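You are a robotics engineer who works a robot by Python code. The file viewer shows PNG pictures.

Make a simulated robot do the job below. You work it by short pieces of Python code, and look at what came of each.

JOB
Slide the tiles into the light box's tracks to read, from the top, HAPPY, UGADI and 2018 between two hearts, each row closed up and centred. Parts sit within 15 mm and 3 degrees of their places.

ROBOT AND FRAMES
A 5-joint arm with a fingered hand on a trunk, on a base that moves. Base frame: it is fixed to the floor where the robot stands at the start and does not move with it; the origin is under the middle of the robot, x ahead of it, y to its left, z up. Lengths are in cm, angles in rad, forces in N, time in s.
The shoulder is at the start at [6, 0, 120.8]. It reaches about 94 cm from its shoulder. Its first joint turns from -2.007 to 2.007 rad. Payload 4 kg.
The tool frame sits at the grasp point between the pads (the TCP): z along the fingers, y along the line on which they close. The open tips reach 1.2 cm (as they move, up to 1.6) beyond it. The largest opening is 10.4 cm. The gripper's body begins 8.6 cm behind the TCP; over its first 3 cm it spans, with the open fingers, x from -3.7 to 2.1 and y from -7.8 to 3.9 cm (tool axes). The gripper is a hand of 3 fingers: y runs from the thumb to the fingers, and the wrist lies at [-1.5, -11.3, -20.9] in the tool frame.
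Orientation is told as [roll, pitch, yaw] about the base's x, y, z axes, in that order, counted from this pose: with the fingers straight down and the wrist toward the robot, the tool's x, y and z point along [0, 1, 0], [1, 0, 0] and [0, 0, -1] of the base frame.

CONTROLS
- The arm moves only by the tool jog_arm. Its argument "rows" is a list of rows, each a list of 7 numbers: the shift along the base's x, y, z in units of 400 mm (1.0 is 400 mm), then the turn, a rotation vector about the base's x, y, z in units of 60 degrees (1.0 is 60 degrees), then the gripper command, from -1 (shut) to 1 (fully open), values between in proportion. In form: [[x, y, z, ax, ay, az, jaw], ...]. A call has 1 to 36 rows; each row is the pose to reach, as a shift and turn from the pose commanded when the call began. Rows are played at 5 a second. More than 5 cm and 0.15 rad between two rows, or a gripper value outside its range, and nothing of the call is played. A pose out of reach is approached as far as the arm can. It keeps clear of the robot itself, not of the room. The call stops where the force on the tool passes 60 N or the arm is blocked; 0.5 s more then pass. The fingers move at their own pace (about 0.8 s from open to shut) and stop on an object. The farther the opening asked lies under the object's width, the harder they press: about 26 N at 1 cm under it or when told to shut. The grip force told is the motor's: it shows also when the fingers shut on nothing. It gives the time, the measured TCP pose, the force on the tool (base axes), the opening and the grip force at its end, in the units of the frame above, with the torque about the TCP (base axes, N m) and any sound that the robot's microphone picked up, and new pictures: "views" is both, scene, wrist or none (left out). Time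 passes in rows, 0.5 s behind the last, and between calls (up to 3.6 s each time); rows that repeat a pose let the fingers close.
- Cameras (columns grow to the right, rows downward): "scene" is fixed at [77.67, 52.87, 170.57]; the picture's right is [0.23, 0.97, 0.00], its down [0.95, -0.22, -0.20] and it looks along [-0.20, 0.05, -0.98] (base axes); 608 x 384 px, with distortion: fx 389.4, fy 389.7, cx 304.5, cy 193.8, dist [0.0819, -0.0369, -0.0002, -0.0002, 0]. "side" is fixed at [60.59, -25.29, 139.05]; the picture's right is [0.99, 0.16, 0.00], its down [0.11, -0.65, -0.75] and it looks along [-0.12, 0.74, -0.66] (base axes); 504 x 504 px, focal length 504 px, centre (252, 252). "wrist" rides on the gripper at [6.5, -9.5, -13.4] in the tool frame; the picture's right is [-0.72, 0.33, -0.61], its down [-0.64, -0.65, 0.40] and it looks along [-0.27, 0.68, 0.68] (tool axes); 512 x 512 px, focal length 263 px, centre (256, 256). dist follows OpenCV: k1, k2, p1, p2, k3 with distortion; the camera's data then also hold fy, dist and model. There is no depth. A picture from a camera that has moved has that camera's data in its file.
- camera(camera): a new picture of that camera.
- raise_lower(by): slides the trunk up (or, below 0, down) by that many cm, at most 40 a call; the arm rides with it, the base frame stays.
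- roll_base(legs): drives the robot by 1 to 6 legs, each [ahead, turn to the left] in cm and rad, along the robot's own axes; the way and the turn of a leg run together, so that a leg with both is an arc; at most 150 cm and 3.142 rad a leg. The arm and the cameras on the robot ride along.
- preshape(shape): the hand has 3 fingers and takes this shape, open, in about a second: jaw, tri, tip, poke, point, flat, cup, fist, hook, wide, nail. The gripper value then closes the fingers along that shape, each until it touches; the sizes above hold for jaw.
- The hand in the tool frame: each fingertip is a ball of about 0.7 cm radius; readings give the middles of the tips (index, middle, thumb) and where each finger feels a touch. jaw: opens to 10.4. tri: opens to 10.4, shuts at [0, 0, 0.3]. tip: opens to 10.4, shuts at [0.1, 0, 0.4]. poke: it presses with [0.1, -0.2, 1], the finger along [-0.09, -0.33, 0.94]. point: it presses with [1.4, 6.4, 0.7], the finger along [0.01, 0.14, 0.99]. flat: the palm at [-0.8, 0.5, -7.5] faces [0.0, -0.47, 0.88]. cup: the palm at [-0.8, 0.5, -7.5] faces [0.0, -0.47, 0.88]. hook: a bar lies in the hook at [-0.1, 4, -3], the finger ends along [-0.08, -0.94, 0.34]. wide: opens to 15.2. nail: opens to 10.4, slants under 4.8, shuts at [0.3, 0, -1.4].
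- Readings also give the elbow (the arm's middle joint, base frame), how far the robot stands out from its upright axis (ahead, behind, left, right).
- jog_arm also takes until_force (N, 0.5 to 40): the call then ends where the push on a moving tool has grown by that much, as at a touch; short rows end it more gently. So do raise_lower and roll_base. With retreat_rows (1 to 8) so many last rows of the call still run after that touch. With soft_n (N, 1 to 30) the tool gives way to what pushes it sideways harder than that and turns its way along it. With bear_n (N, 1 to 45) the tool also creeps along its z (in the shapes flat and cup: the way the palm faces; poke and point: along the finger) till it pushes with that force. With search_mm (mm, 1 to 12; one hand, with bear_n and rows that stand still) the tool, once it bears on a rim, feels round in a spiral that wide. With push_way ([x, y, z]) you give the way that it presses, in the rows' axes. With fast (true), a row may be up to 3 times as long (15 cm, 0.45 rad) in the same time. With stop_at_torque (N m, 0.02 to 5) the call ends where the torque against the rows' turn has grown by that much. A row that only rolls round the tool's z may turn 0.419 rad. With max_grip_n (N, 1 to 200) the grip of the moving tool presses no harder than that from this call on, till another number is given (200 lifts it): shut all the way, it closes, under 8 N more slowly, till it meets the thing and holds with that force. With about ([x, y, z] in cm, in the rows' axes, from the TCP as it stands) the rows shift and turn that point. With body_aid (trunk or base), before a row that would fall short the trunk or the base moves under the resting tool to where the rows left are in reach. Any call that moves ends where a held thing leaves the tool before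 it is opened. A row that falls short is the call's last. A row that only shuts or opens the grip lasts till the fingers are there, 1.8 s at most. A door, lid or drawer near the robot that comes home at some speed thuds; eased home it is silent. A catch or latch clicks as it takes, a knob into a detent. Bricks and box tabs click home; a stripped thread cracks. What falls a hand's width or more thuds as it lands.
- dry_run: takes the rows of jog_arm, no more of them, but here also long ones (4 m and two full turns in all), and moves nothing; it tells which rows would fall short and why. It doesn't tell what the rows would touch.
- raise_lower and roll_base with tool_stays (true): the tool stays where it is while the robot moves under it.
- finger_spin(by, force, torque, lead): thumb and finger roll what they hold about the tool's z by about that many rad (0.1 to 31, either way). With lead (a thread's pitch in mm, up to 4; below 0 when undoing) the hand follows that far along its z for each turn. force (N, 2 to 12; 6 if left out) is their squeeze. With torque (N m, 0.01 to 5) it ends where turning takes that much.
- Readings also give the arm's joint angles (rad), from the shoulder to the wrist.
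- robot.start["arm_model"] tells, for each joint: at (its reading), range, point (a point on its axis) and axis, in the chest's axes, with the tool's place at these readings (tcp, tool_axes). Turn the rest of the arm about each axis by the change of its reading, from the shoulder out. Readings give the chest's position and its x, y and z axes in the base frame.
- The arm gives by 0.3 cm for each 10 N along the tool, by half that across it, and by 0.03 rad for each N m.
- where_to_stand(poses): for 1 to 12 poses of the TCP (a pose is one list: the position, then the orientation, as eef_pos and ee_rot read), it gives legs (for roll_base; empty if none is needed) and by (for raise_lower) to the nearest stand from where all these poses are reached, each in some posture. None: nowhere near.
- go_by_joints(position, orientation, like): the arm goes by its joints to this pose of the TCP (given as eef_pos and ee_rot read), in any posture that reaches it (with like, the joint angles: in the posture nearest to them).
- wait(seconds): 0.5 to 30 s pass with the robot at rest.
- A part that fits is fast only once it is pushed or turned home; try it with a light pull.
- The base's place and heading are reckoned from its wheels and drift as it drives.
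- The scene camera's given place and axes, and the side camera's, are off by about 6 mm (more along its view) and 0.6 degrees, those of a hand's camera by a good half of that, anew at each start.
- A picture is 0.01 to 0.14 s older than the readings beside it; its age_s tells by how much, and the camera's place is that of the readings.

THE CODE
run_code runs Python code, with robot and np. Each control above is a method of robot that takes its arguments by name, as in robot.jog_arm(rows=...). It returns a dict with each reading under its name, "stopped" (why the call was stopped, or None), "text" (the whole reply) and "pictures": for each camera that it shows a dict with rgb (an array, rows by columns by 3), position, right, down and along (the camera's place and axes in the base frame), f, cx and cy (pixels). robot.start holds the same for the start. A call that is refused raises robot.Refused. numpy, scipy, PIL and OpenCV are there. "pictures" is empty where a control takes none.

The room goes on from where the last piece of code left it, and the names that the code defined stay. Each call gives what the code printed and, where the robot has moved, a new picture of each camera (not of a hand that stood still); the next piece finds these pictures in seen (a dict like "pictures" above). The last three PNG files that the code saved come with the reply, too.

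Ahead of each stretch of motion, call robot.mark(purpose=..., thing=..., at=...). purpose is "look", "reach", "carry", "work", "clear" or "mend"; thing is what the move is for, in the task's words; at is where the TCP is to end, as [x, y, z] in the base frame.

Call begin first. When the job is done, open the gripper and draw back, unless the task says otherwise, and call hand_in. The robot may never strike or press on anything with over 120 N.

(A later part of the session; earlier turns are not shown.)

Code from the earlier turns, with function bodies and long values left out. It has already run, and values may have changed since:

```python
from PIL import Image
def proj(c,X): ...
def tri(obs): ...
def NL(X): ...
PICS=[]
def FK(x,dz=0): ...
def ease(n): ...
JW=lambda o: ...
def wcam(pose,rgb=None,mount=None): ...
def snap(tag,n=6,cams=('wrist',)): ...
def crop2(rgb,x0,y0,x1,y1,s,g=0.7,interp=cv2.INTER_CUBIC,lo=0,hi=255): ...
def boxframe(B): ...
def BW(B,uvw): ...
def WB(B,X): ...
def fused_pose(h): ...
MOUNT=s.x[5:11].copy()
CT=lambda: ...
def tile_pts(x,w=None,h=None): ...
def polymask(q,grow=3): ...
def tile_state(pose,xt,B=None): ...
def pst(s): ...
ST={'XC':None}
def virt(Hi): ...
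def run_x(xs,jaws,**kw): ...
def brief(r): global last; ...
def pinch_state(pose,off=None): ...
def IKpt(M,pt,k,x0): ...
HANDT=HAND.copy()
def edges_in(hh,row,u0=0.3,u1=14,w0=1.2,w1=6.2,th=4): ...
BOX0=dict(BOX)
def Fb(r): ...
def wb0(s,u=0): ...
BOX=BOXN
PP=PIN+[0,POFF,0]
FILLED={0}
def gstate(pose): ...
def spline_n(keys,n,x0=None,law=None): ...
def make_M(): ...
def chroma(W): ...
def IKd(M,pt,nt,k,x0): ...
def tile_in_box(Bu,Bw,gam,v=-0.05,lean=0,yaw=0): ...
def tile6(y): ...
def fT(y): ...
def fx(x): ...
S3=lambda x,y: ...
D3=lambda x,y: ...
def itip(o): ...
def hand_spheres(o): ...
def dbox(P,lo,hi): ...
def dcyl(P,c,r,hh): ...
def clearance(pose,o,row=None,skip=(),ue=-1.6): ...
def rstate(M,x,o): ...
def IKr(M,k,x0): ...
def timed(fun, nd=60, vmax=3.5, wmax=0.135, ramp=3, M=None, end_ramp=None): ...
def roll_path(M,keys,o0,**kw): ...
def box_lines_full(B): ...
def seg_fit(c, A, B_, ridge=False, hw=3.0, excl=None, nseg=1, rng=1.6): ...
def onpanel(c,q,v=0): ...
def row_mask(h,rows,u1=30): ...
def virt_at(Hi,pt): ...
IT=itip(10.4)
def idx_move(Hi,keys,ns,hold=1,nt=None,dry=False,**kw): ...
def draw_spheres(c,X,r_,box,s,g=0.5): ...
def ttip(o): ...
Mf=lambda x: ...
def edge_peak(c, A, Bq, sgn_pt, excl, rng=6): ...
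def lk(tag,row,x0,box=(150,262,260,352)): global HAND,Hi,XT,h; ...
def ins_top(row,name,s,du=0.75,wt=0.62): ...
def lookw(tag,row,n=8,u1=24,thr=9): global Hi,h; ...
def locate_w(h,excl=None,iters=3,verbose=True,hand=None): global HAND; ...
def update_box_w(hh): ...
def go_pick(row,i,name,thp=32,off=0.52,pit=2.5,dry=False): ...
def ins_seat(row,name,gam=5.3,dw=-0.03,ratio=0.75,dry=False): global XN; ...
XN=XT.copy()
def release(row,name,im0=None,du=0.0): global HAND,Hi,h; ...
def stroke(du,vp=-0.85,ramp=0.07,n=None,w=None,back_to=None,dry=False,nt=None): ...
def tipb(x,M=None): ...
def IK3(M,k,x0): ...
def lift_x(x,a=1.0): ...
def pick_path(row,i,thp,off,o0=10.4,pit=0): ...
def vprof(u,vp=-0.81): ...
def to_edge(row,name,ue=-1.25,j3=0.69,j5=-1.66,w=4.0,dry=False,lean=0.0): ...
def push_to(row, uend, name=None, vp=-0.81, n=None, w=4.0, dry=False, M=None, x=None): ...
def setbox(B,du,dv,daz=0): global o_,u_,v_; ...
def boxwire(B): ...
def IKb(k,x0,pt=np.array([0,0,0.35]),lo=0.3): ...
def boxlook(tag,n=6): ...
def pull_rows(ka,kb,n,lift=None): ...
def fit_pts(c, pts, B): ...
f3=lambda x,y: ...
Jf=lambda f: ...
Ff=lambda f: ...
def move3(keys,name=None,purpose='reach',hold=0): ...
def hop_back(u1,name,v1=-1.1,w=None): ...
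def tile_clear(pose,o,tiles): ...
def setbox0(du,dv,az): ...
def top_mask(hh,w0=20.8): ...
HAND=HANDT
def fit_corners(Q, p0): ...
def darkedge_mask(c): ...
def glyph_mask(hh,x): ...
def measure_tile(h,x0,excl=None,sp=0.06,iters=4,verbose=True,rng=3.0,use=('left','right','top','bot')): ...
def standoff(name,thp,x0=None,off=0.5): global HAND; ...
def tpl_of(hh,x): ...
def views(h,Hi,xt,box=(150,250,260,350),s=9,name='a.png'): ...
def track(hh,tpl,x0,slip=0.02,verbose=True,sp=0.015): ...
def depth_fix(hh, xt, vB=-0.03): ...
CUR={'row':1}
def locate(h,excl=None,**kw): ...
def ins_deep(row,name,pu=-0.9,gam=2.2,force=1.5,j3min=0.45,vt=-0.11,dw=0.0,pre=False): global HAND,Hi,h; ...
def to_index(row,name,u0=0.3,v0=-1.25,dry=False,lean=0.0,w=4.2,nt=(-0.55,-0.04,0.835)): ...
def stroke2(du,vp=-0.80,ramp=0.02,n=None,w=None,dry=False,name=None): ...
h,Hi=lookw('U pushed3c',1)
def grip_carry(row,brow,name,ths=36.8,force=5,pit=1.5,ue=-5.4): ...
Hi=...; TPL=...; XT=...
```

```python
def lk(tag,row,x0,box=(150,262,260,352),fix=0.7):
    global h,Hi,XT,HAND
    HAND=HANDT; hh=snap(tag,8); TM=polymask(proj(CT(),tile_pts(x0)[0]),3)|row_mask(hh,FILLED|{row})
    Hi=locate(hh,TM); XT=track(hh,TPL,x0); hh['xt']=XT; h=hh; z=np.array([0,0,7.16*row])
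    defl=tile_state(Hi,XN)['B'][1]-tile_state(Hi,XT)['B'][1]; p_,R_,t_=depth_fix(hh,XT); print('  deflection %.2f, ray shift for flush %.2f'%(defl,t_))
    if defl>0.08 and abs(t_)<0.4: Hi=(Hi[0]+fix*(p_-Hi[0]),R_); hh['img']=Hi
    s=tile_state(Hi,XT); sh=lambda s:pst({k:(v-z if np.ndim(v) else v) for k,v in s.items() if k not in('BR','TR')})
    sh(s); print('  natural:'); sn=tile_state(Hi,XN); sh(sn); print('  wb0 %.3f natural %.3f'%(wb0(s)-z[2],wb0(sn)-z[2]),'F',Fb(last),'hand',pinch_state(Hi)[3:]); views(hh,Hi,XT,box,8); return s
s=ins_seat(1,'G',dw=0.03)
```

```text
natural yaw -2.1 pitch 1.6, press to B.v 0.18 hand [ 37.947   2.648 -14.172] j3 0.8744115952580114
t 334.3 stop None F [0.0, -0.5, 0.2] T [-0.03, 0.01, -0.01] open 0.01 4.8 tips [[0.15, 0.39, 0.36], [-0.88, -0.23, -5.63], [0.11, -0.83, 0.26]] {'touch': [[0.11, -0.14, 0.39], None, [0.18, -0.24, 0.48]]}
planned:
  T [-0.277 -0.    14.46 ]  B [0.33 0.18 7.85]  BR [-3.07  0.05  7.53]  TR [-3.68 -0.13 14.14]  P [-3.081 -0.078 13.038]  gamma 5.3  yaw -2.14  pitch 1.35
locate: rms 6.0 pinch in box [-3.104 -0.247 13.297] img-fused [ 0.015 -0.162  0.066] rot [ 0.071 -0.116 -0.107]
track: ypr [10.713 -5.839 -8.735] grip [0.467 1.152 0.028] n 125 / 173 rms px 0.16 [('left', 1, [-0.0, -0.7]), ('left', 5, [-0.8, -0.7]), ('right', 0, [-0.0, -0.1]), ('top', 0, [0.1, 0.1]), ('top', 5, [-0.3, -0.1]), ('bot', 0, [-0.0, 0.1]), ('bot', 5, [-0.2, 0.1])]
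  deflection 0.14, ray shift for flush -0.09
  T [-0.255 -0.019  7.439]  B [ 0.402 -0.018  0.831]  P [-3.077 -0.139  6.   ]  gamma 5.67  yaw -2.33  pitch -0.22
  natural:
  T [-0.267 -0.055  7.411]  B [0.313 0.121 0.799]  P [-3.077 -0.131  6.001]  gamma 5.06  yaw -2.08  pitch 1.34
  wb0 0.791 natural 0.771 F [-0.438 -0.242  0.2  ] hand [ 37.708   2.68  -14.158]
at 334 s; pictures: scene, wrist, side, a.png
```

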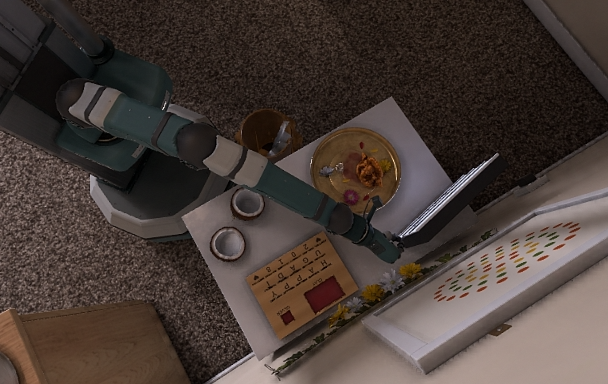

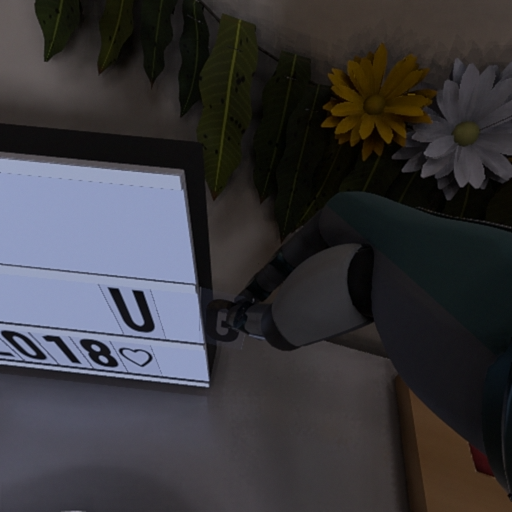

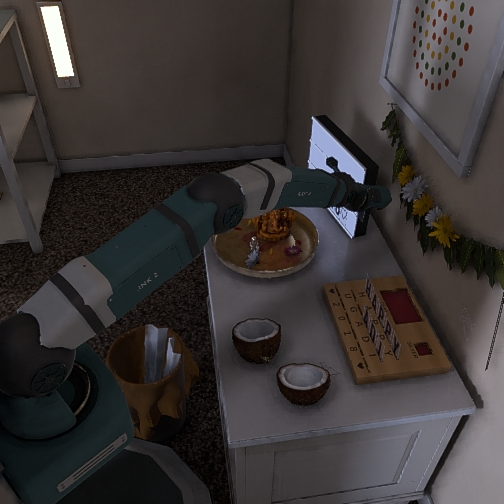

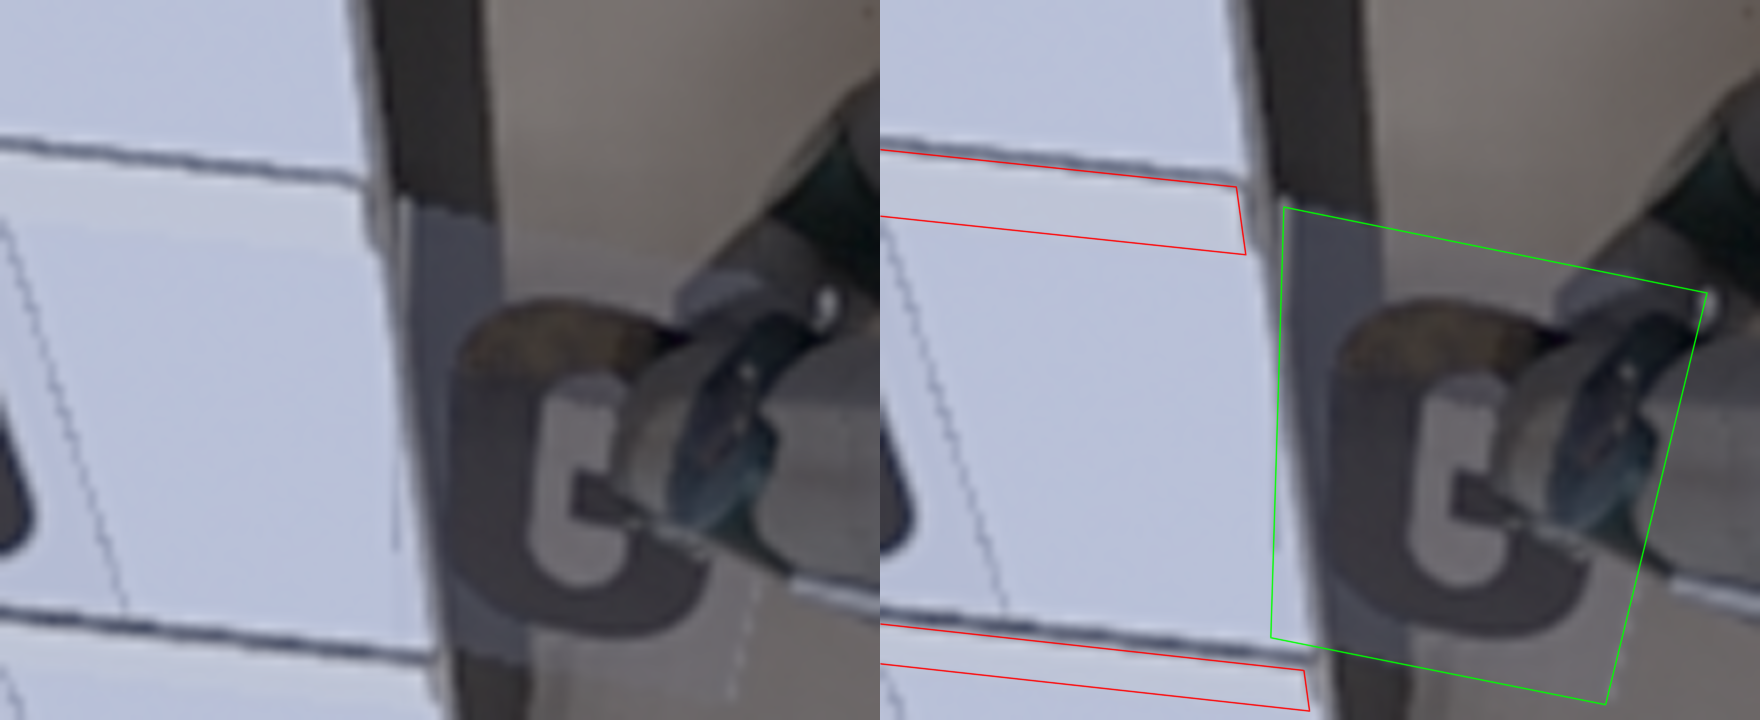

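```python
s=ins_top(1,'G',s,wt=0.65)
```

```text
t 336.0 stop None F [-0.3, -0.1, 0.4] T [0.01, -0.01, -0.02] open 0.01 5.1 tips [[0.15, 0.39, 0.36], [-0.88, -0.23, -5.63], [0.11, -0.83, 0.26]] {'touch': [[0.13, -0.08, 0.35], None, [0.26, -0.17, 0.39]]}
planned P: [ -2.327  -0.131  13.064  37.708   2.68  -13.693]
locate: rms 6.2 pinch in box [-2.399 -0.23  13.142] img-fused [-0.016 -0.101  0.022] rot [ 0.072 -0.148 -0.064]
track: ypr [ 9.726 -5.668 -8.692] grip [0.474 1.143 0.027] n 120 / 173 rms px 0.17 [('left', 1, [0.2, 0.4]), ('right', 0, [0.1, 0.1]), ('top', 0, [0.1, 0.1]), ('top', 5, [0.0, 0.2]), ('bot', 0, [0.2, 0.2]), ('bot', 5, [-0.0, 0.2])]
  deflection 0.09, ray shift for flush -0.19
  T [ 0.417 -0.011  7.346]  B [ 1.093 -0.002  0.74 ]  P [-2.394 -0.158  5.909]  gamma 5.84  yaw -2.89  pitch -0.22
  natural:
  T [ 0.417 -0.097  7.321]  B [1.001 0.085 0.709]  P [-2.393 -0.149  5.91 ]  gamma 5.09  yaw -1.65  pitch 1.42
  wb0 0.628 natural 0.620 F [ 0.058 -0.311  0.4  ] hand [ 37.751   2.753 -13.731]
at 336 s; pictures: scene, wrist, side, a.png
```

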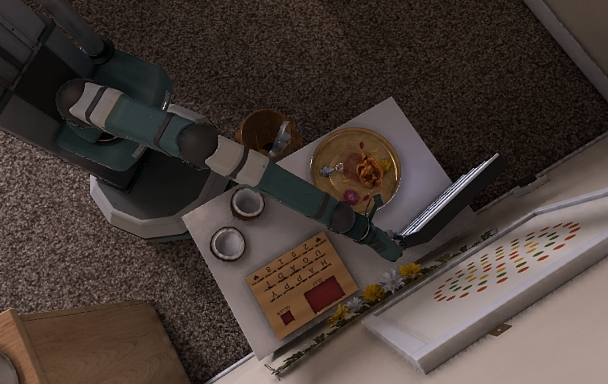

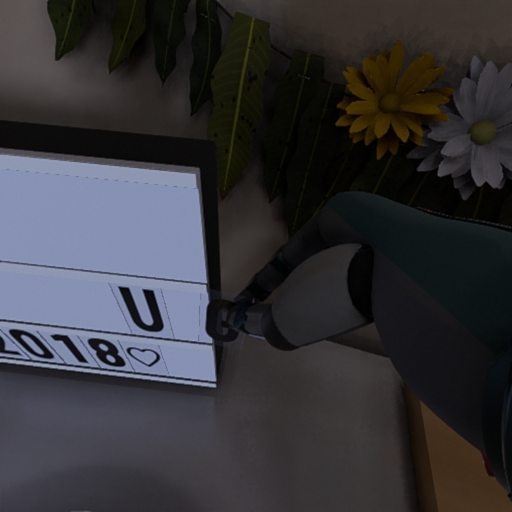

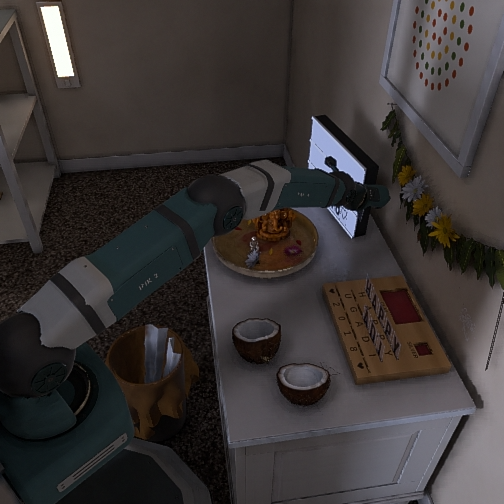

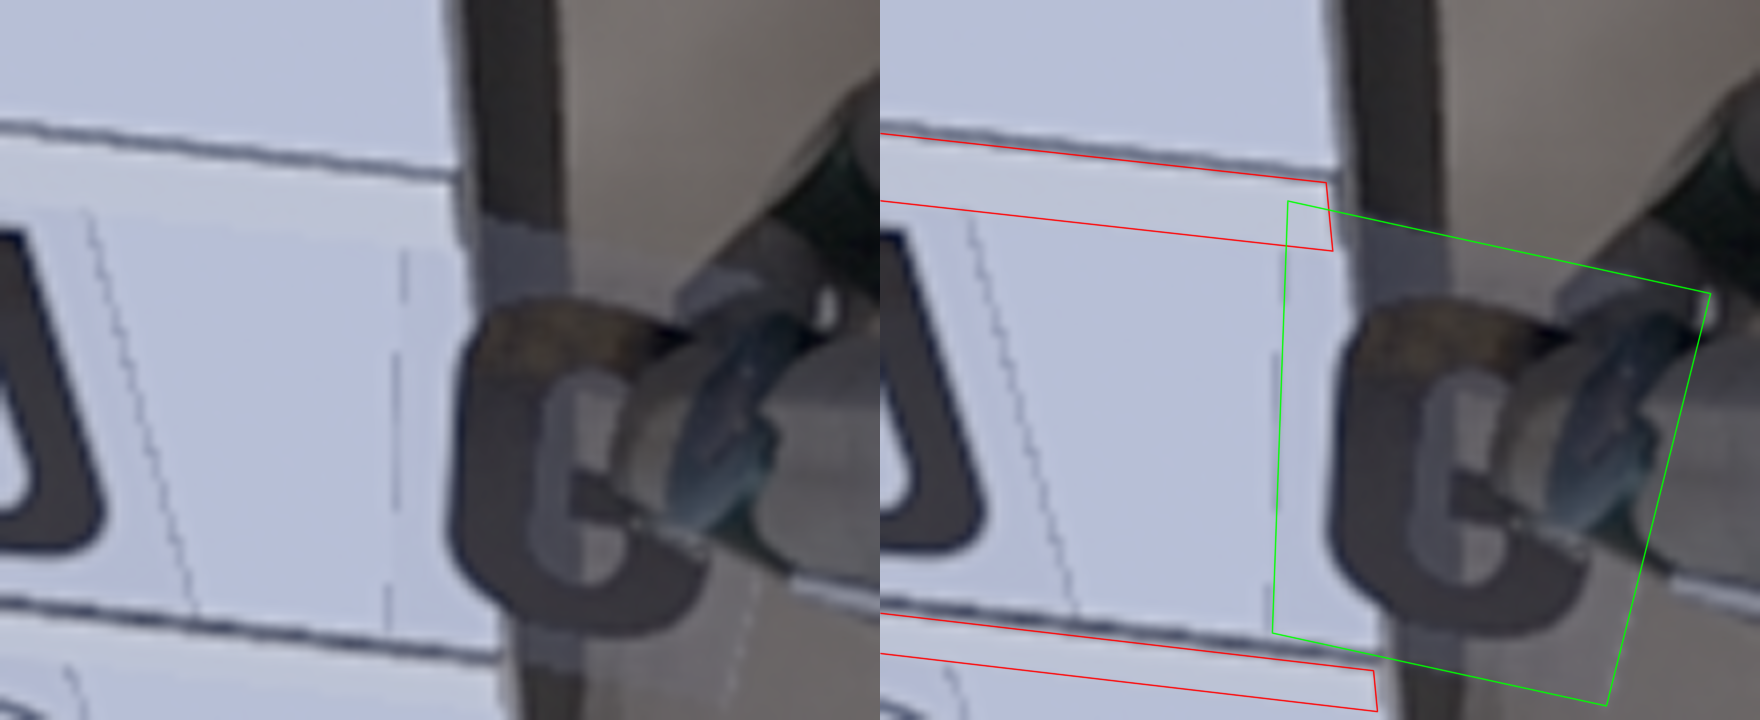

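```python
im0=ins_deep(1,'G',pu=-0.84,gam=0.8,vt=-0.15,dw=-0.055)
```

```text
pitch 2.753130862632978 -> 2.753130862632978 raise 0.00704361324453906
t 337.7 stop None F [0.0, 0.3, 0.6] T [0.0, -0.01, 0.0] open 0.01 1.0 tips [[0.03, 0.51, 0.43], [-0.88, -0.39, -5.08], [0.01, -0.73, 0.33]] {'touch': [[0.24, 0.09, 0.55], None, [0.12, -0.23, 0.39]]}
planned P: [-0.84  -0.15  13.257 33.464  2.753 -9.806]
locate: rms 6.6 pinch in box [-0.786 -0.127 13.351] img-fused [-0.003 -0.105  0.091] rot [ 0.055 -0.073 -0.055]
P [ -0.779   0.014   6.     33.81    2.696 -10.053] index [-0.908  0.444 13.134] F [0.263 0.145 0.6  ]
at 338 s; pictures: scene, wrist, side, b.png
```

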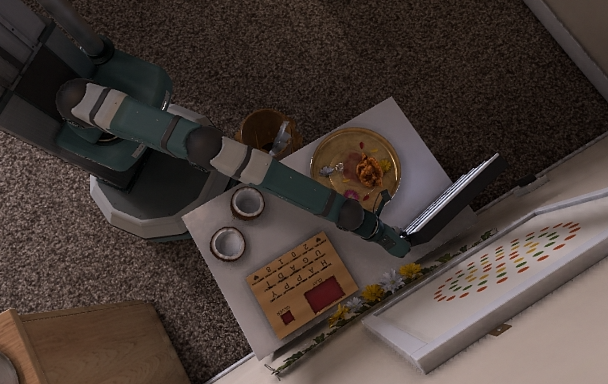

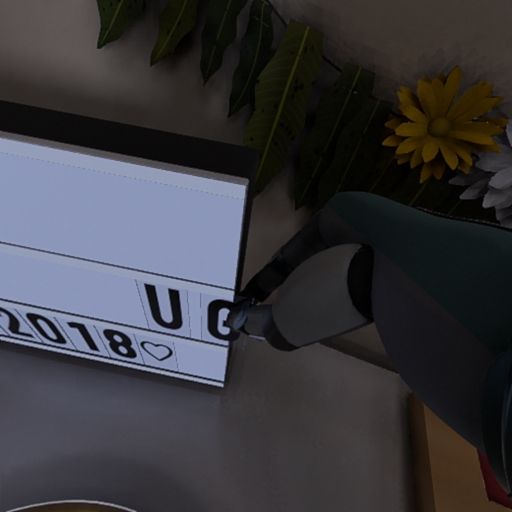

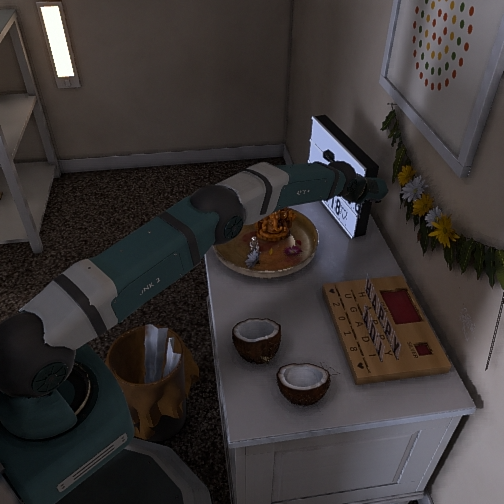

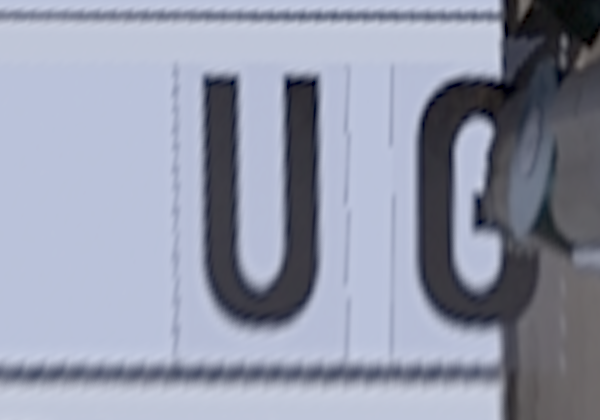

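```python
release(1,'tile G',im0,du=0.0)
```

```text
t 339.2 stop None F [-0.3, 0.0, 0.3] T [0.01, 0.01, 0.02] open 0.68 0.0 tips [[0.05, 1.1, 0.41], [-0.9, -0.38, -4.79], [-0.04, -1.29, 0.31]] {'mean force': [0.08, -0.06, 0.16]}
locate: rms 6.8 pinch in box [-0.769 -0.125 13.327] img-fused [ 0.009 -0.084  0.101] rot [ 0.057 -0.067 -0.09 ]
[ -0.755  -0.019  13.134  33.797   2.658 -10.086]
at 339 s; pictures: scene, wrist, side, b.png
```

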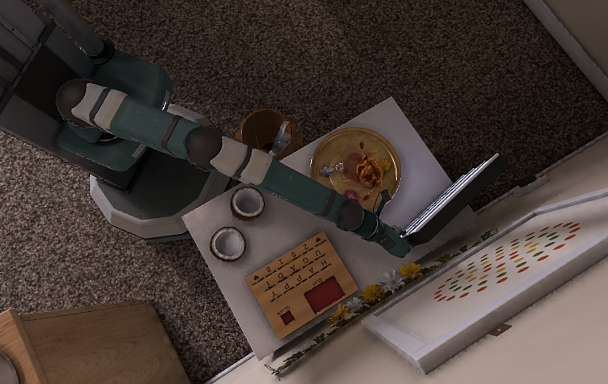

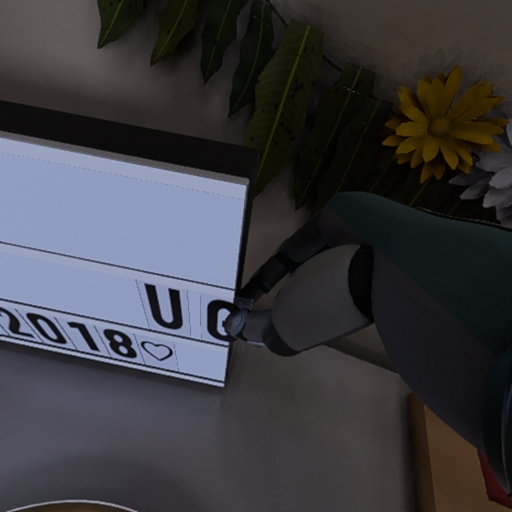

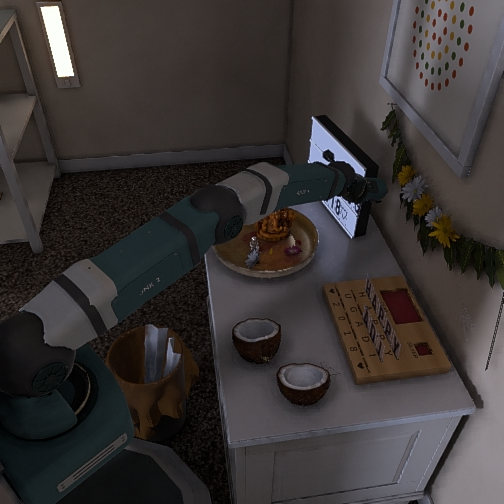

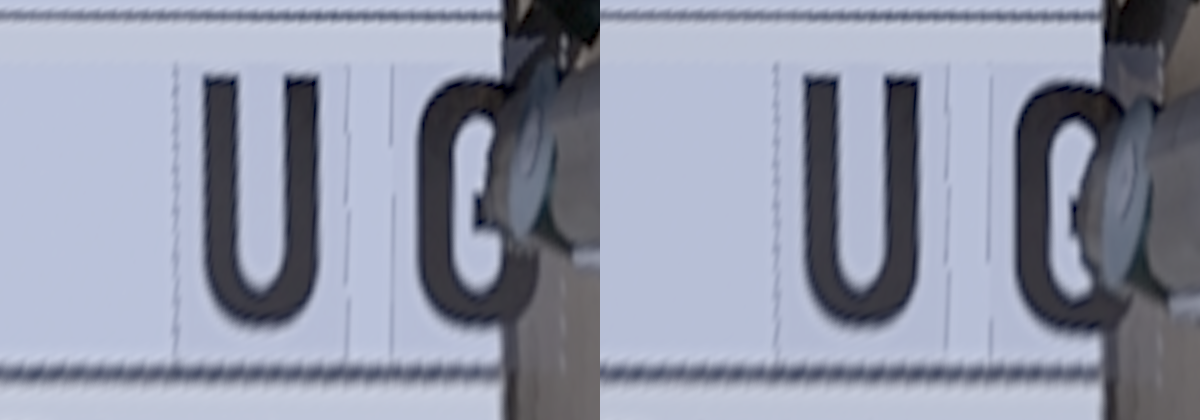

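```python
def to_index(row,name,u0=0.3,v0=-1.25,dry=False,lean=0.0,w=4.2,nt=(-0.55,-0.04,0.835)):
    M=virt(Hi); z=7.16*row; k0=rstate(M,ST['XC'],0.8); nt=np.array(nt)/np.linalg.norm(nt)
    xd,e=IKd(M,IT,nt,np.array([u0,v0,w+z]),np.array([0,1.3,0.8,0.2,-1.4])); kd=rstate(M,xd,10.4); assert e<0.01
    J=lambda f:k0[4]+(kd[4]-k0[4])*f; F_=lambda f:k0[3]+(kd[3]-k0[3])*f; a=lean
    keys=[(k0[0]-1.1-.2*a,k0[1]+0.25,k0[2]+0.5+.3*a,k0[3],J(0.02),2.2),(-3.1-.8*a,0.2,z+7.0+.5*a,F_(.1),J(.17),4.0),(-2.7-.7*a,-1.9,z+6.5+.6*a,F_(.4),J(.48),7.0),(-0.9-.1*a,-2.1,z+w+0.9,F_(.8),J(.8),10),kd]
    xs,os_=roll_path(M,keys,0.8,ramp=2,end_ramp=4)
    cl=[clearance(M(x),o_r,row,ue=-1.4-a)[0] for x,o_r in zip(xs,os_)]; oth=sorted([[c__ for c__ in clearance(M(x),o_r) if c__[1] not in('panel','lips')][0] for x,o_r in zip(xs,os_)])[0]
    print(len(xs),'rows',[c_[0] for c_ in cl],'other',oth,'end',xs[-1]); assert oth[0]>0.8 and min(c_[0] for c_ in cl[2:])>0.15
    if dry: return xs,os_
    robot.mark(purpose='reach',thing=name,at=[float(v) for v in FK(xs[-1])[0]])
    run_x(xs,[JW(o_r) for o_r in os_],max_grip_n=200)
to_index(1,'tile G',u0=0.2,v0=-1.25); h,Hi=lookw('G idx',1); Hi=update_box_w(h)
```

```text
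21 rows [0.38, 0.75, 0.9, 0.96, 0.93, 0.94, 1.04, 1.2, 1.33, 1.34, 1.26, 1.17, 1.1, 1.09, 1.1, 1.07, 0.88, 0.63, 0.42, 0.31, 0.27] other (1.41, 'flower', 'body') end [-0.051  1.156  0.845  0.323 -1.683]
t 343.8 stop None F [-0.7, 0.2, -0.7] T [0.02, 0.01, -0.01] open 9.56 0.1 tips [[-0.04, 5.58, 0.34], [-0.95, -0.45, -4.72], [-0.01, -5.93, 0.24]] {}
locate_w: tip [ 0.263 -1.369 11.342] (edges only -1.42 ) img-fused [ 0.061  0.015 -0.079] dz -0.19 rot [ 0.255 -0.313 -0.286] rms 5.0 n 15
edges [(2.15, 21.0), (3.01, 22.0), (6.39, 18.4)] F [ 0.514 -0.516 -0.7  ] touch None
box now: shift [0.173 1.795] az 28.66
at 344 s; pictures: scene, wrist, side, b.png
```

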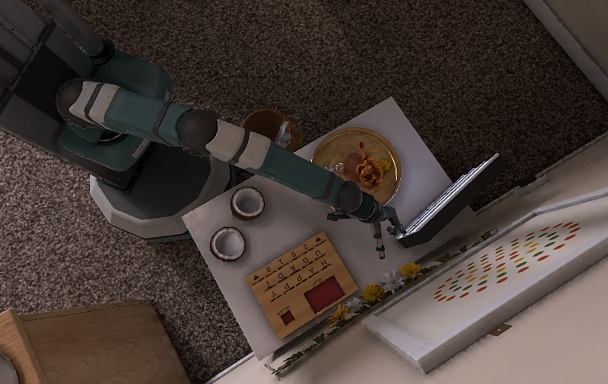

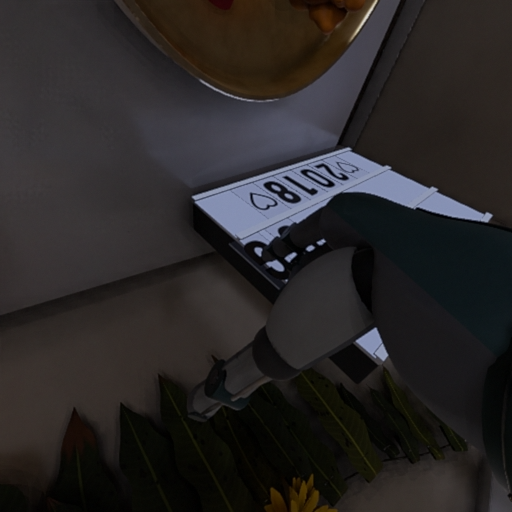

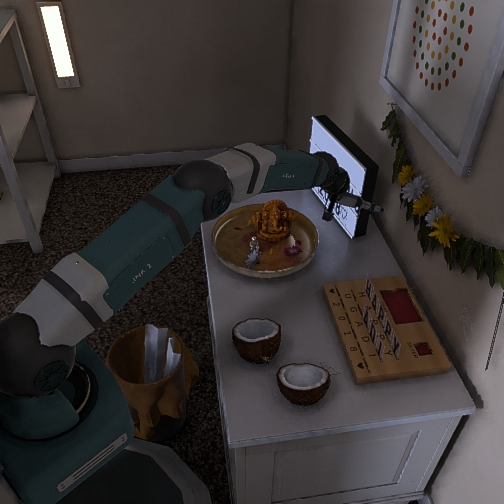

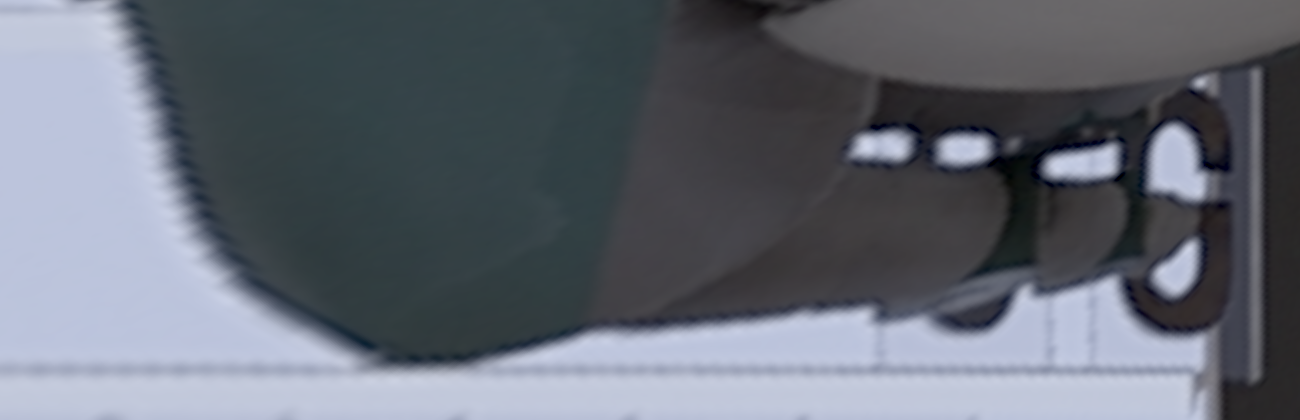

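```python
stroke2(4.3,vp=-0.84,ramp=0.12,name='tile G',n=7)
h,Hi=lookw('G pushed',1,n=5)
```

```text
10 rows, end [-0.091  1.204  0.845  0.117 -1.683] [(1.01, 'lips', 'mPIP'), (1.24, 'panel', 'mPIP'), (4.93, 'leaves', 'ttip')]
t 346.8 stop None F [-0.1, -1.0, -0.1] T [-0.01, 0.01, 0.01] open 9.16 0.1 tips [[0.01, 5.76, 0.14], [-0.95, -0.45, -4.72], [-0.01, -5.93, 0.24]] {'touch': [[-0.21, 5.77, 0.86], None, None]}
locate_w: tip [ 4.646 -0.876 11.332] (edges only -0.89 ) img-fused [ 0.124 -0.174 -0.088] dz -0.21 rot [ 0.264 -0.315 -0.987] rms 4.8 n 15
edges [(2.81, 11.7), (6.23, 30.9), (9.67, 21.2)] F [-0.83  -0.567 -0.1  ] touch [[-0.21, 5.77, 0.86], None, None]
at 347 s; pictures: scene, wrist, side, b.png
```

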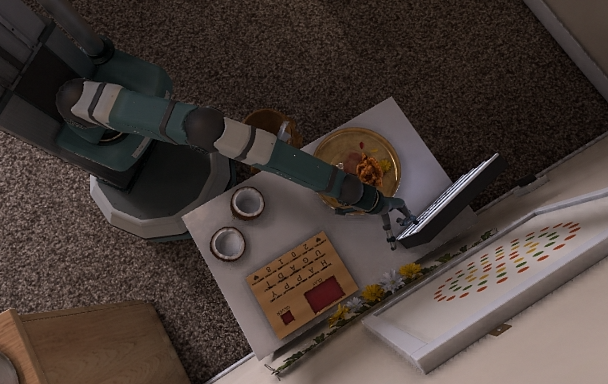

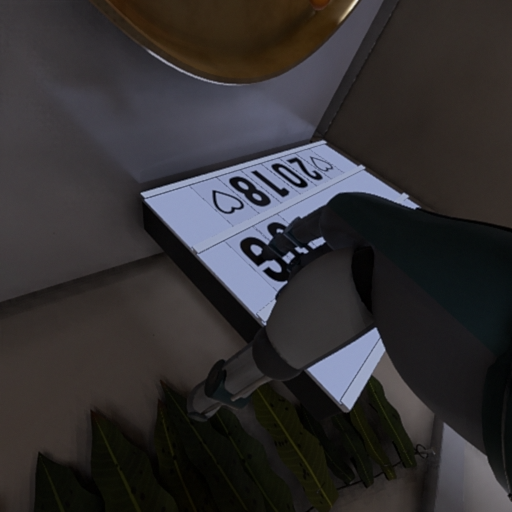

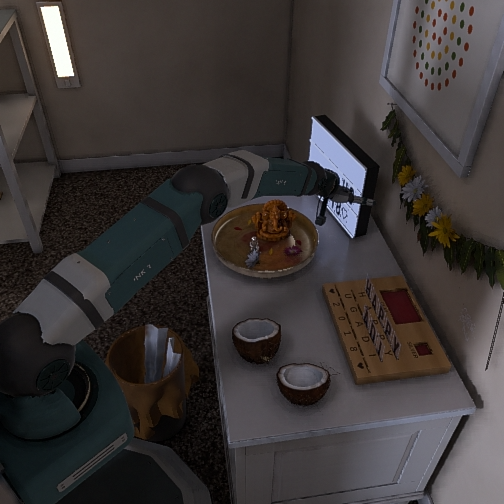

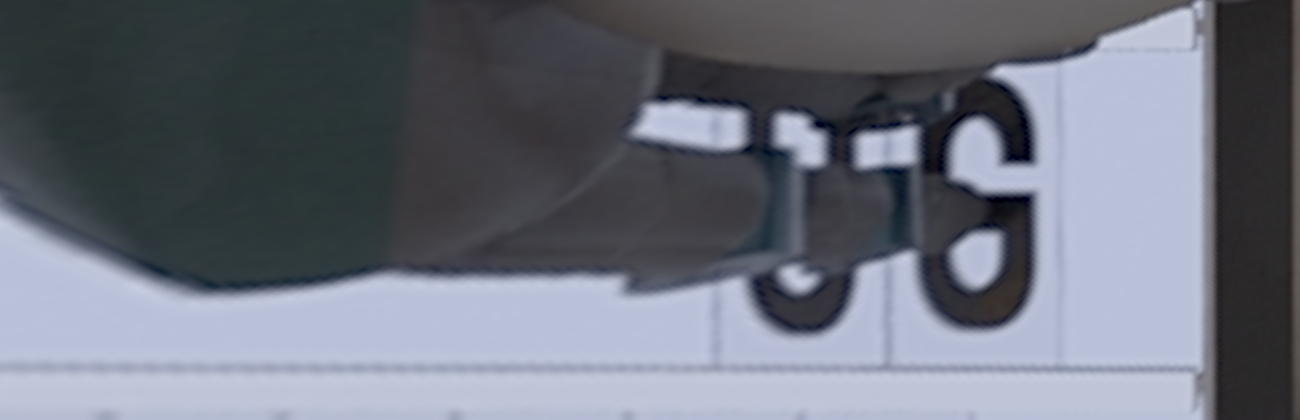

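```python
Hi=update_box_w(h); Bs=dict(BOX); xc=ST['XC']; Hs=Hi
try:
  for v0,az in ((2.0,29),(2.6,30.3)):
    setbox0(0.15,v0,az); z0=14.32
    for k in ((-7.9,-1.9,7.7+z0,36.8,1.3),(-5.4,-0.7,6.75+z0,36.8,1.5),(-3.1,-0.1,5.9+z0,37.8,3),(-0.85,-0.15,6.1+z0,33.7,3)):
        x=IKpt(FK,PP,np.array(k),np.array([0,1.2,0.9,0.1,0.8])); print(v0,k[:3],x[2].round(2),[c_ for c_ in clearance(FK(x),0.0) if c_[1] not in('panel','lips')][:2])
    ST['XC']=x; Hi=FK(x)
    try: xs,os_=to_index(2,'x',dry=True)
    except AssertionError as e: print('assert')
finally:
    BOX.update(Bs); o_,u_,v_=boxframe(BOX); ST['XC']=xc; Hi=Hs
# where the yellow and white flowers really are, from two wrist pictures
cA=[hh for hh in PICS if hh['tag']=='box pregrip'][-1]; cB=[hh for hh in PICS if hh['tag']=='standoff G'][-1]; cC=[hh for hh in PICS if hh['tag']=='G deep'][-1]; cD=[hh for hh in PICS if hh['tag']=='box pulled 1'][-1]
obs=[(wcam(fused_pose(cA),None,MOUNT),(505,158)),(wcam(fused_pose(cB),None,MOUNT),(328,110)),(wcam(fused_pose(cC),None,MOUNT),(440,128)),(wcam(fused_pose(cD),None,MOUNT),(464,177))]
r_=tri(obs); print(r_); Xf=r_[0] if isinstance(r_,tuple) else r_; print(WB(BOX0,Xf),NL(Xf))
```

```text
box now: shift [0.151 2.042] az 29.1
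2.0 (-7.9, -1.9, 22.02) 1.08 [(1.55, 'flower', 'iPIP'), (2.83, 'leaves', 'mPIP')]
2.0 (-5.4, -0.7, 21.07) 0.93 [(0.38, 'flower', 'iPIP'), (2.05, 'leaves', 'mPIP')]
2.0 (-3.1, -0.1, 20.22) 0.85 [(0.75, 'flower', 'iprox'), (1.85, 'leaves', 'mPIP')]
2.0 (-0.85, -0.15, 20.42) 0.65 [(1.87, 'flower', 'body'), (2.1, 'leaves', 'mPIP')]
21 rows [0.1, 0.62, 0.87, 0.96, 0.93, 0.92, 1.01, 1.18, 1.33, 1.34, 1.26, 1.17, 1.1, 1.09, 1.1, 1.07, 0.88, 0.63, 0.43, 0.32, 0.29] other (2.12, 'flower', 'ttip') end [-0.05   1.08   0.785  0.461 -1.681]
2.6 (-7.9, -1.9, 22.02) 1.04 [(0.83, 'flower', 'iPIP'), (2.07, 'leaves', 'mPIP')]
2.6 (-5.4, -0.7, 21.07) 0.88 [(-0.29, 'flower', 'iPIP'), (1.34, 'leaves', 'mPIP')]
2.6 (-3.1, -0.1, 20.22) 0.79 [(0.23, 'flower', 'iprox'), (1.2, 'leaves', 'mPIP')]
2.6 (-0.85, -0.15, 20.42) 0.57 [(1.41, 'flower', 'body'), (1.5, 'leaves', 'mPIP')]
21 rows [0.12, 0.63, 0.87, 0.96, 0.93, 0.92, 1.02, 1.18, 1.33, 1.34, 1.26, 1.17, 1.1, 1.09, 1.1, 1.06, 0.88, 0.63, 0.43, 0.32, 0.29] other (1.27, 'flower', 'ttip') end [-0.047  1.123  0.695  0.522 -1.718]
(array([81.562, 79.175, 74.959]), [np.float64(0.1371815380637795), np.float64(0.04993146033158523), np.float64(0.09967686817417994), np.float64(0.07490982823729704)])
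[-8.79   8.387 24.188] [102.037  50.095  74.959]
at 347 s; pictures: none, as the robot has not moved
```

```python
Image.fromarray(np.hstack([crop2(cB['cams']['wrist']['rgb'],260,40,400,200,5,0.45),crop2(cC['cams']['wrist']['rgb'],372,50,512,210,5,0.45),crop2(cD['cams']['wrist']['rgb'],400,100,512,260,5,0.45)])).save('a.png')
hsx=snap('fixed',8,cams=('scene','side'))
Image.fromarray(np.hstack([crop2(hsx['cams']['scene']['rgb'],320,245,440,335,8,0.6),crop2(hsx['cams']['side']['rgb'],380,150,470,240,8,0.6)])).save('b.png')
```

```text
at 351 s; pictures: a.png, b.png
```

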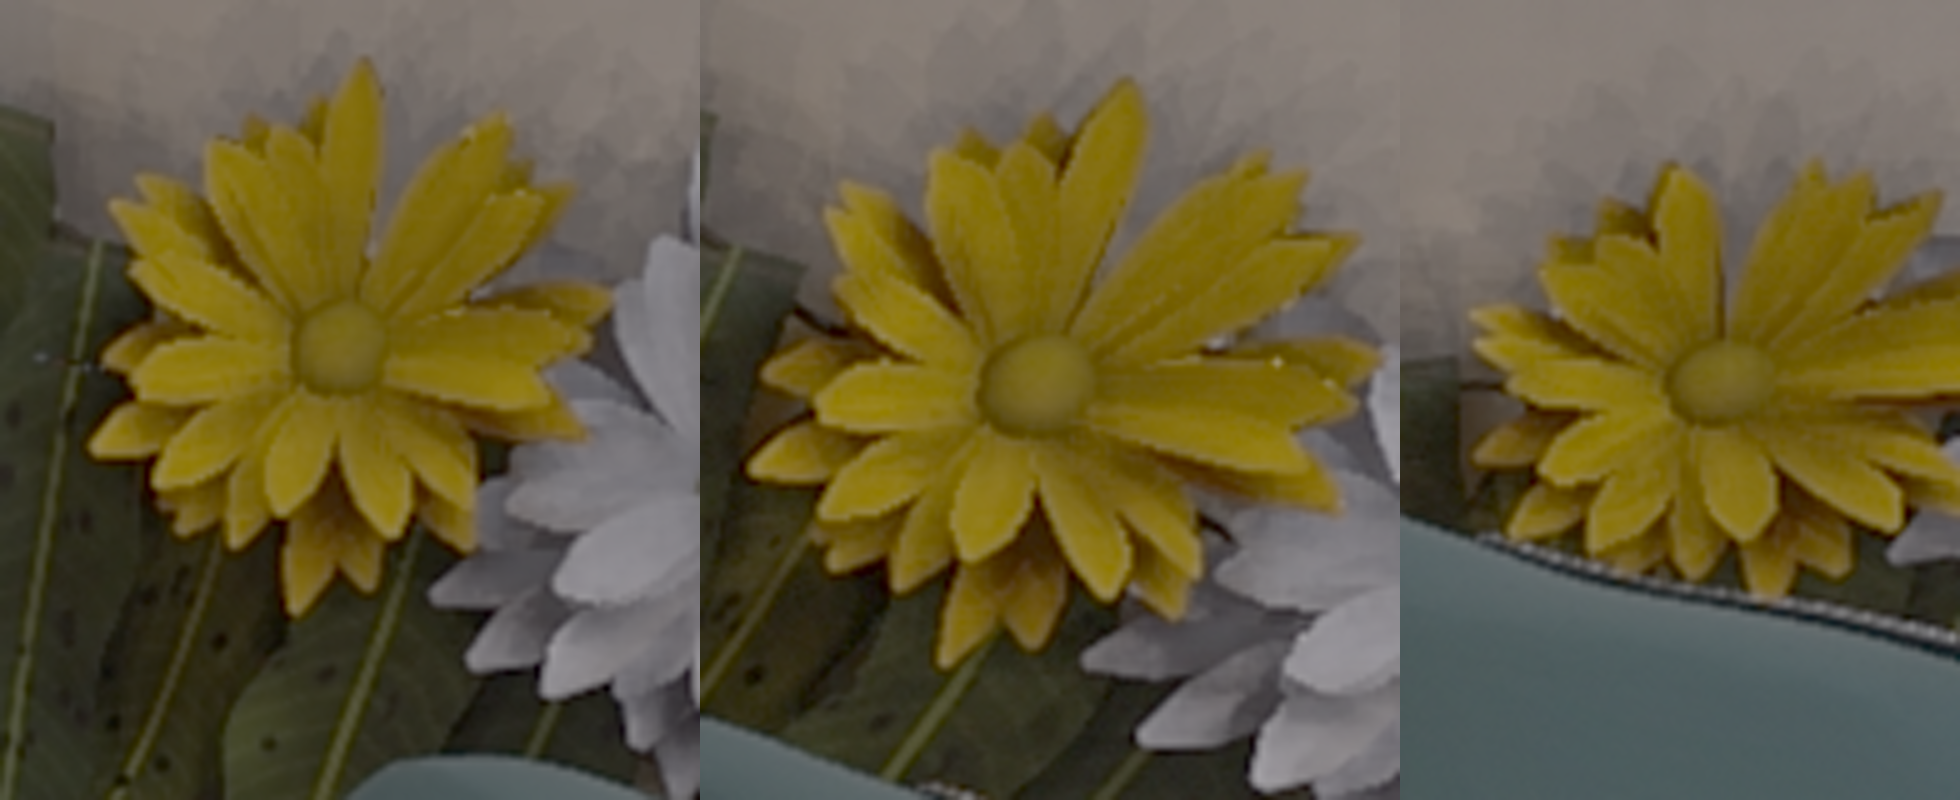

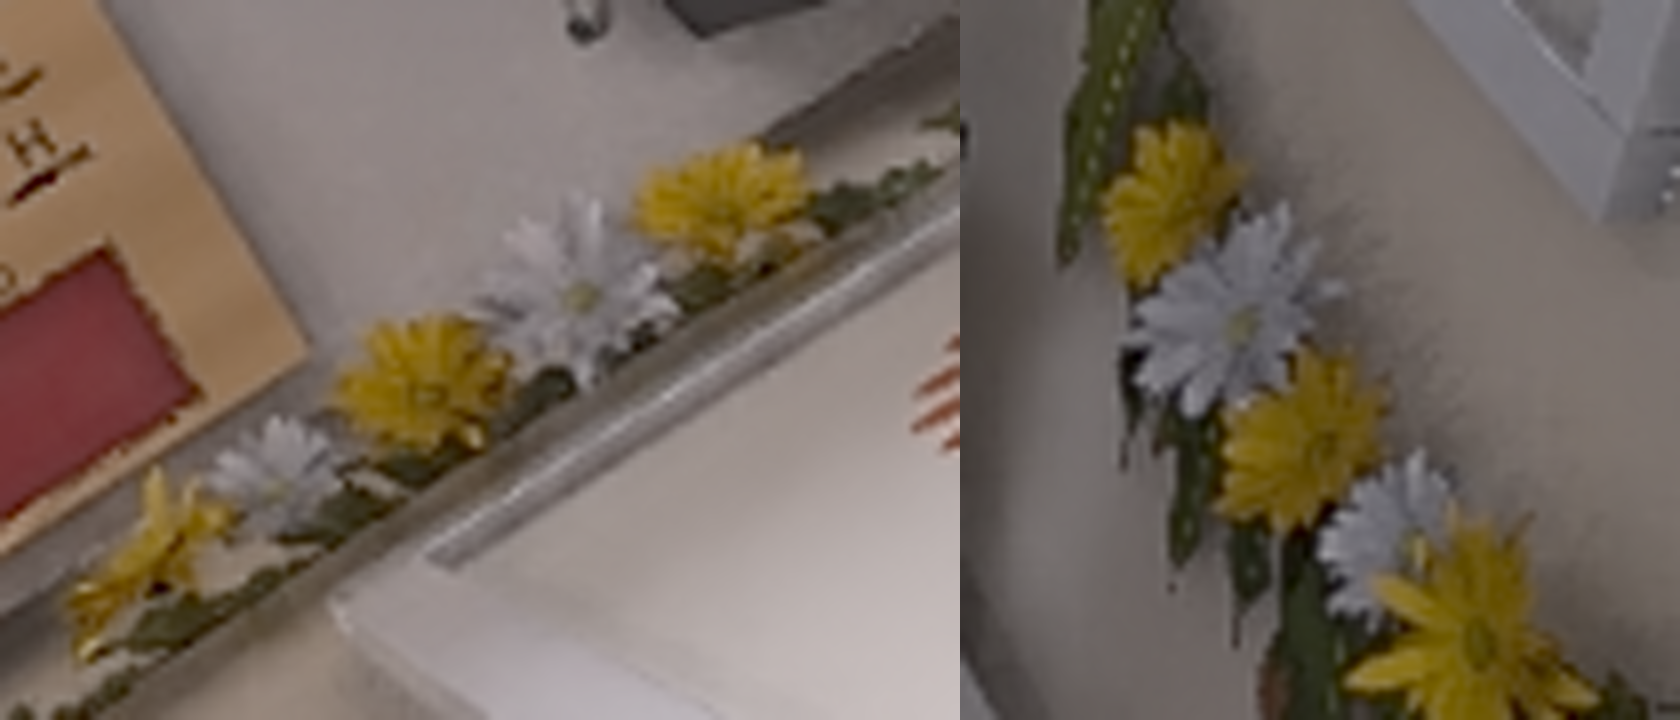

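```python
c1=wcam(fused_pose(cB),None,MOUNT); c2=wcam(fused_pose(cC),None,MOUNT); PET=[]
for a,b in (((283,515),(972,562)),((392,537),(1110,598)),((157,487),(822,515)),((135,390),(817,408)),((547,403),(1305,470)),((297,617),(945,668)),((92,450),(750,468)),((545,695),(1255,780)),((556,583),(1288,670)),((468,662),(1140,740)),((432,597),(1085,660))):
    X_,e=tri([(c1,(260+a[0]/5,40+a[1]/5)),(c2,(372+(b[0]-700)/5,50+b[1]/5))]); PET.append(X_); print(WB(BOX0,X_).round(1),NL(X_).round(1),np.round(e,2))
h,Hi=lookw('G pushed b',1,n=5)
```

```text
[-8.2  6.2 23. ] [99.8 50.3 73.8] [0.02 0.02]
[-9.3  5.6 23.1] [99.3 49.2 73.9] [0.02 0.02]
[-6.8  6.8 23. ] [100.1  51.8  73.8] [0.01 0.01]
[-6.4  7.2 23.9] [100.5  52.3  74.7] [0. 0.]
[-10.7   6.5  24.4] [100.4  47.9  75.1] [0.02 0.02]
[-8.7  6.4 21.8] [100.1  49.9  72.6] [0.01 0.01]
[-6.   7.2 23.2] [100.4  52.7  74. ] [0.01 0.01]
[-11.2   4.9  21.9] [98.9 47.2 72.7] [0.01 0.01]
[-11.1   5.4  22.9] [99.4 47.4 73.7] [0.04 0.04]
[-10.6   5.9  21.7] [99.8 47.9 72.5] [0.03 0.03]
[-10.3   7.1  22. ] [101.   48.4  72.7] [0.02 0.02]
locate_w: tip [ 4.714 -1.179 11.328] (edges only -1.2 ) img-fused [ 0.175 -0.288 -0.096] dz -0.22 rot [ 0.271 -0.322 -1.586] rms 4.7 n 16
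edges [(2.57, 17.6), (5.95, 15.5), (6.31, 26.6), (9.69, 19.1)] F [-0.825 -0.574 -0.1  ] touch [[-0.21, 5.77, 0.86], None, None]
at 353 s; pictures: b.png
```

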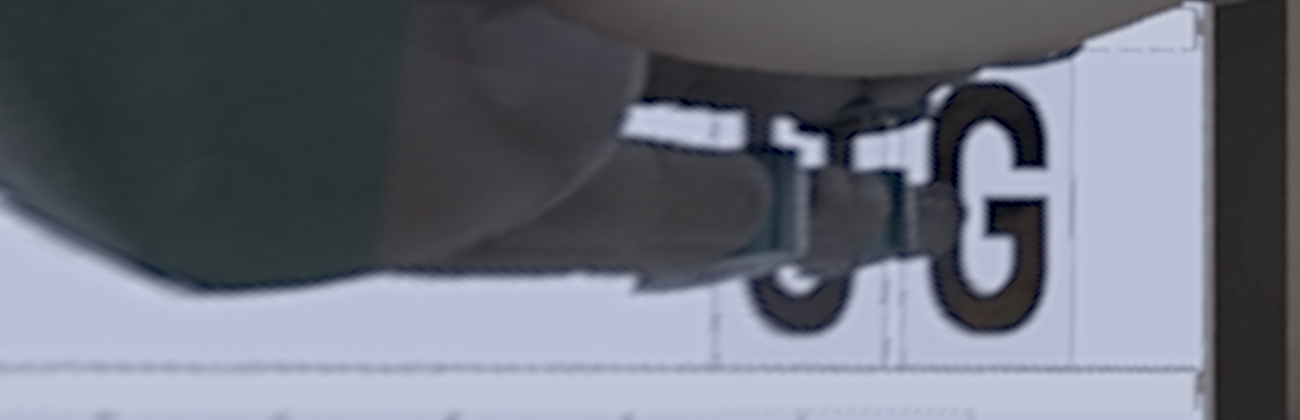

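```python
Hi=update_box_w(h)
cS=[hh for hh in PICS if hh['tag']=='G top in'][-1]; c3=wcam(fused_pose(cS),None,MOUNT)
Xw,e=tri([(c1,(411,137)),(c3,(483,133))]); print(WB(BOX0,Xw),NL(Xw),e)
Image.fromarray(np.hstack([crop2(cB['cams']['wrist']['rgb'],345,55,512,215,5,0.45),crop2(cS['cams']['wrist']['rgb'],400,50,512,210,5,0.45)])).save('a.png')
```

```text
box now: shift [0.103 2.455] az 30.13
[-13.276   6.783  23.708] [101.097  45.425  74.479] [np.float64(0.007597914794559182), np.float64(0.007597914794569786)]
at 353 s; pictures: a.png
```

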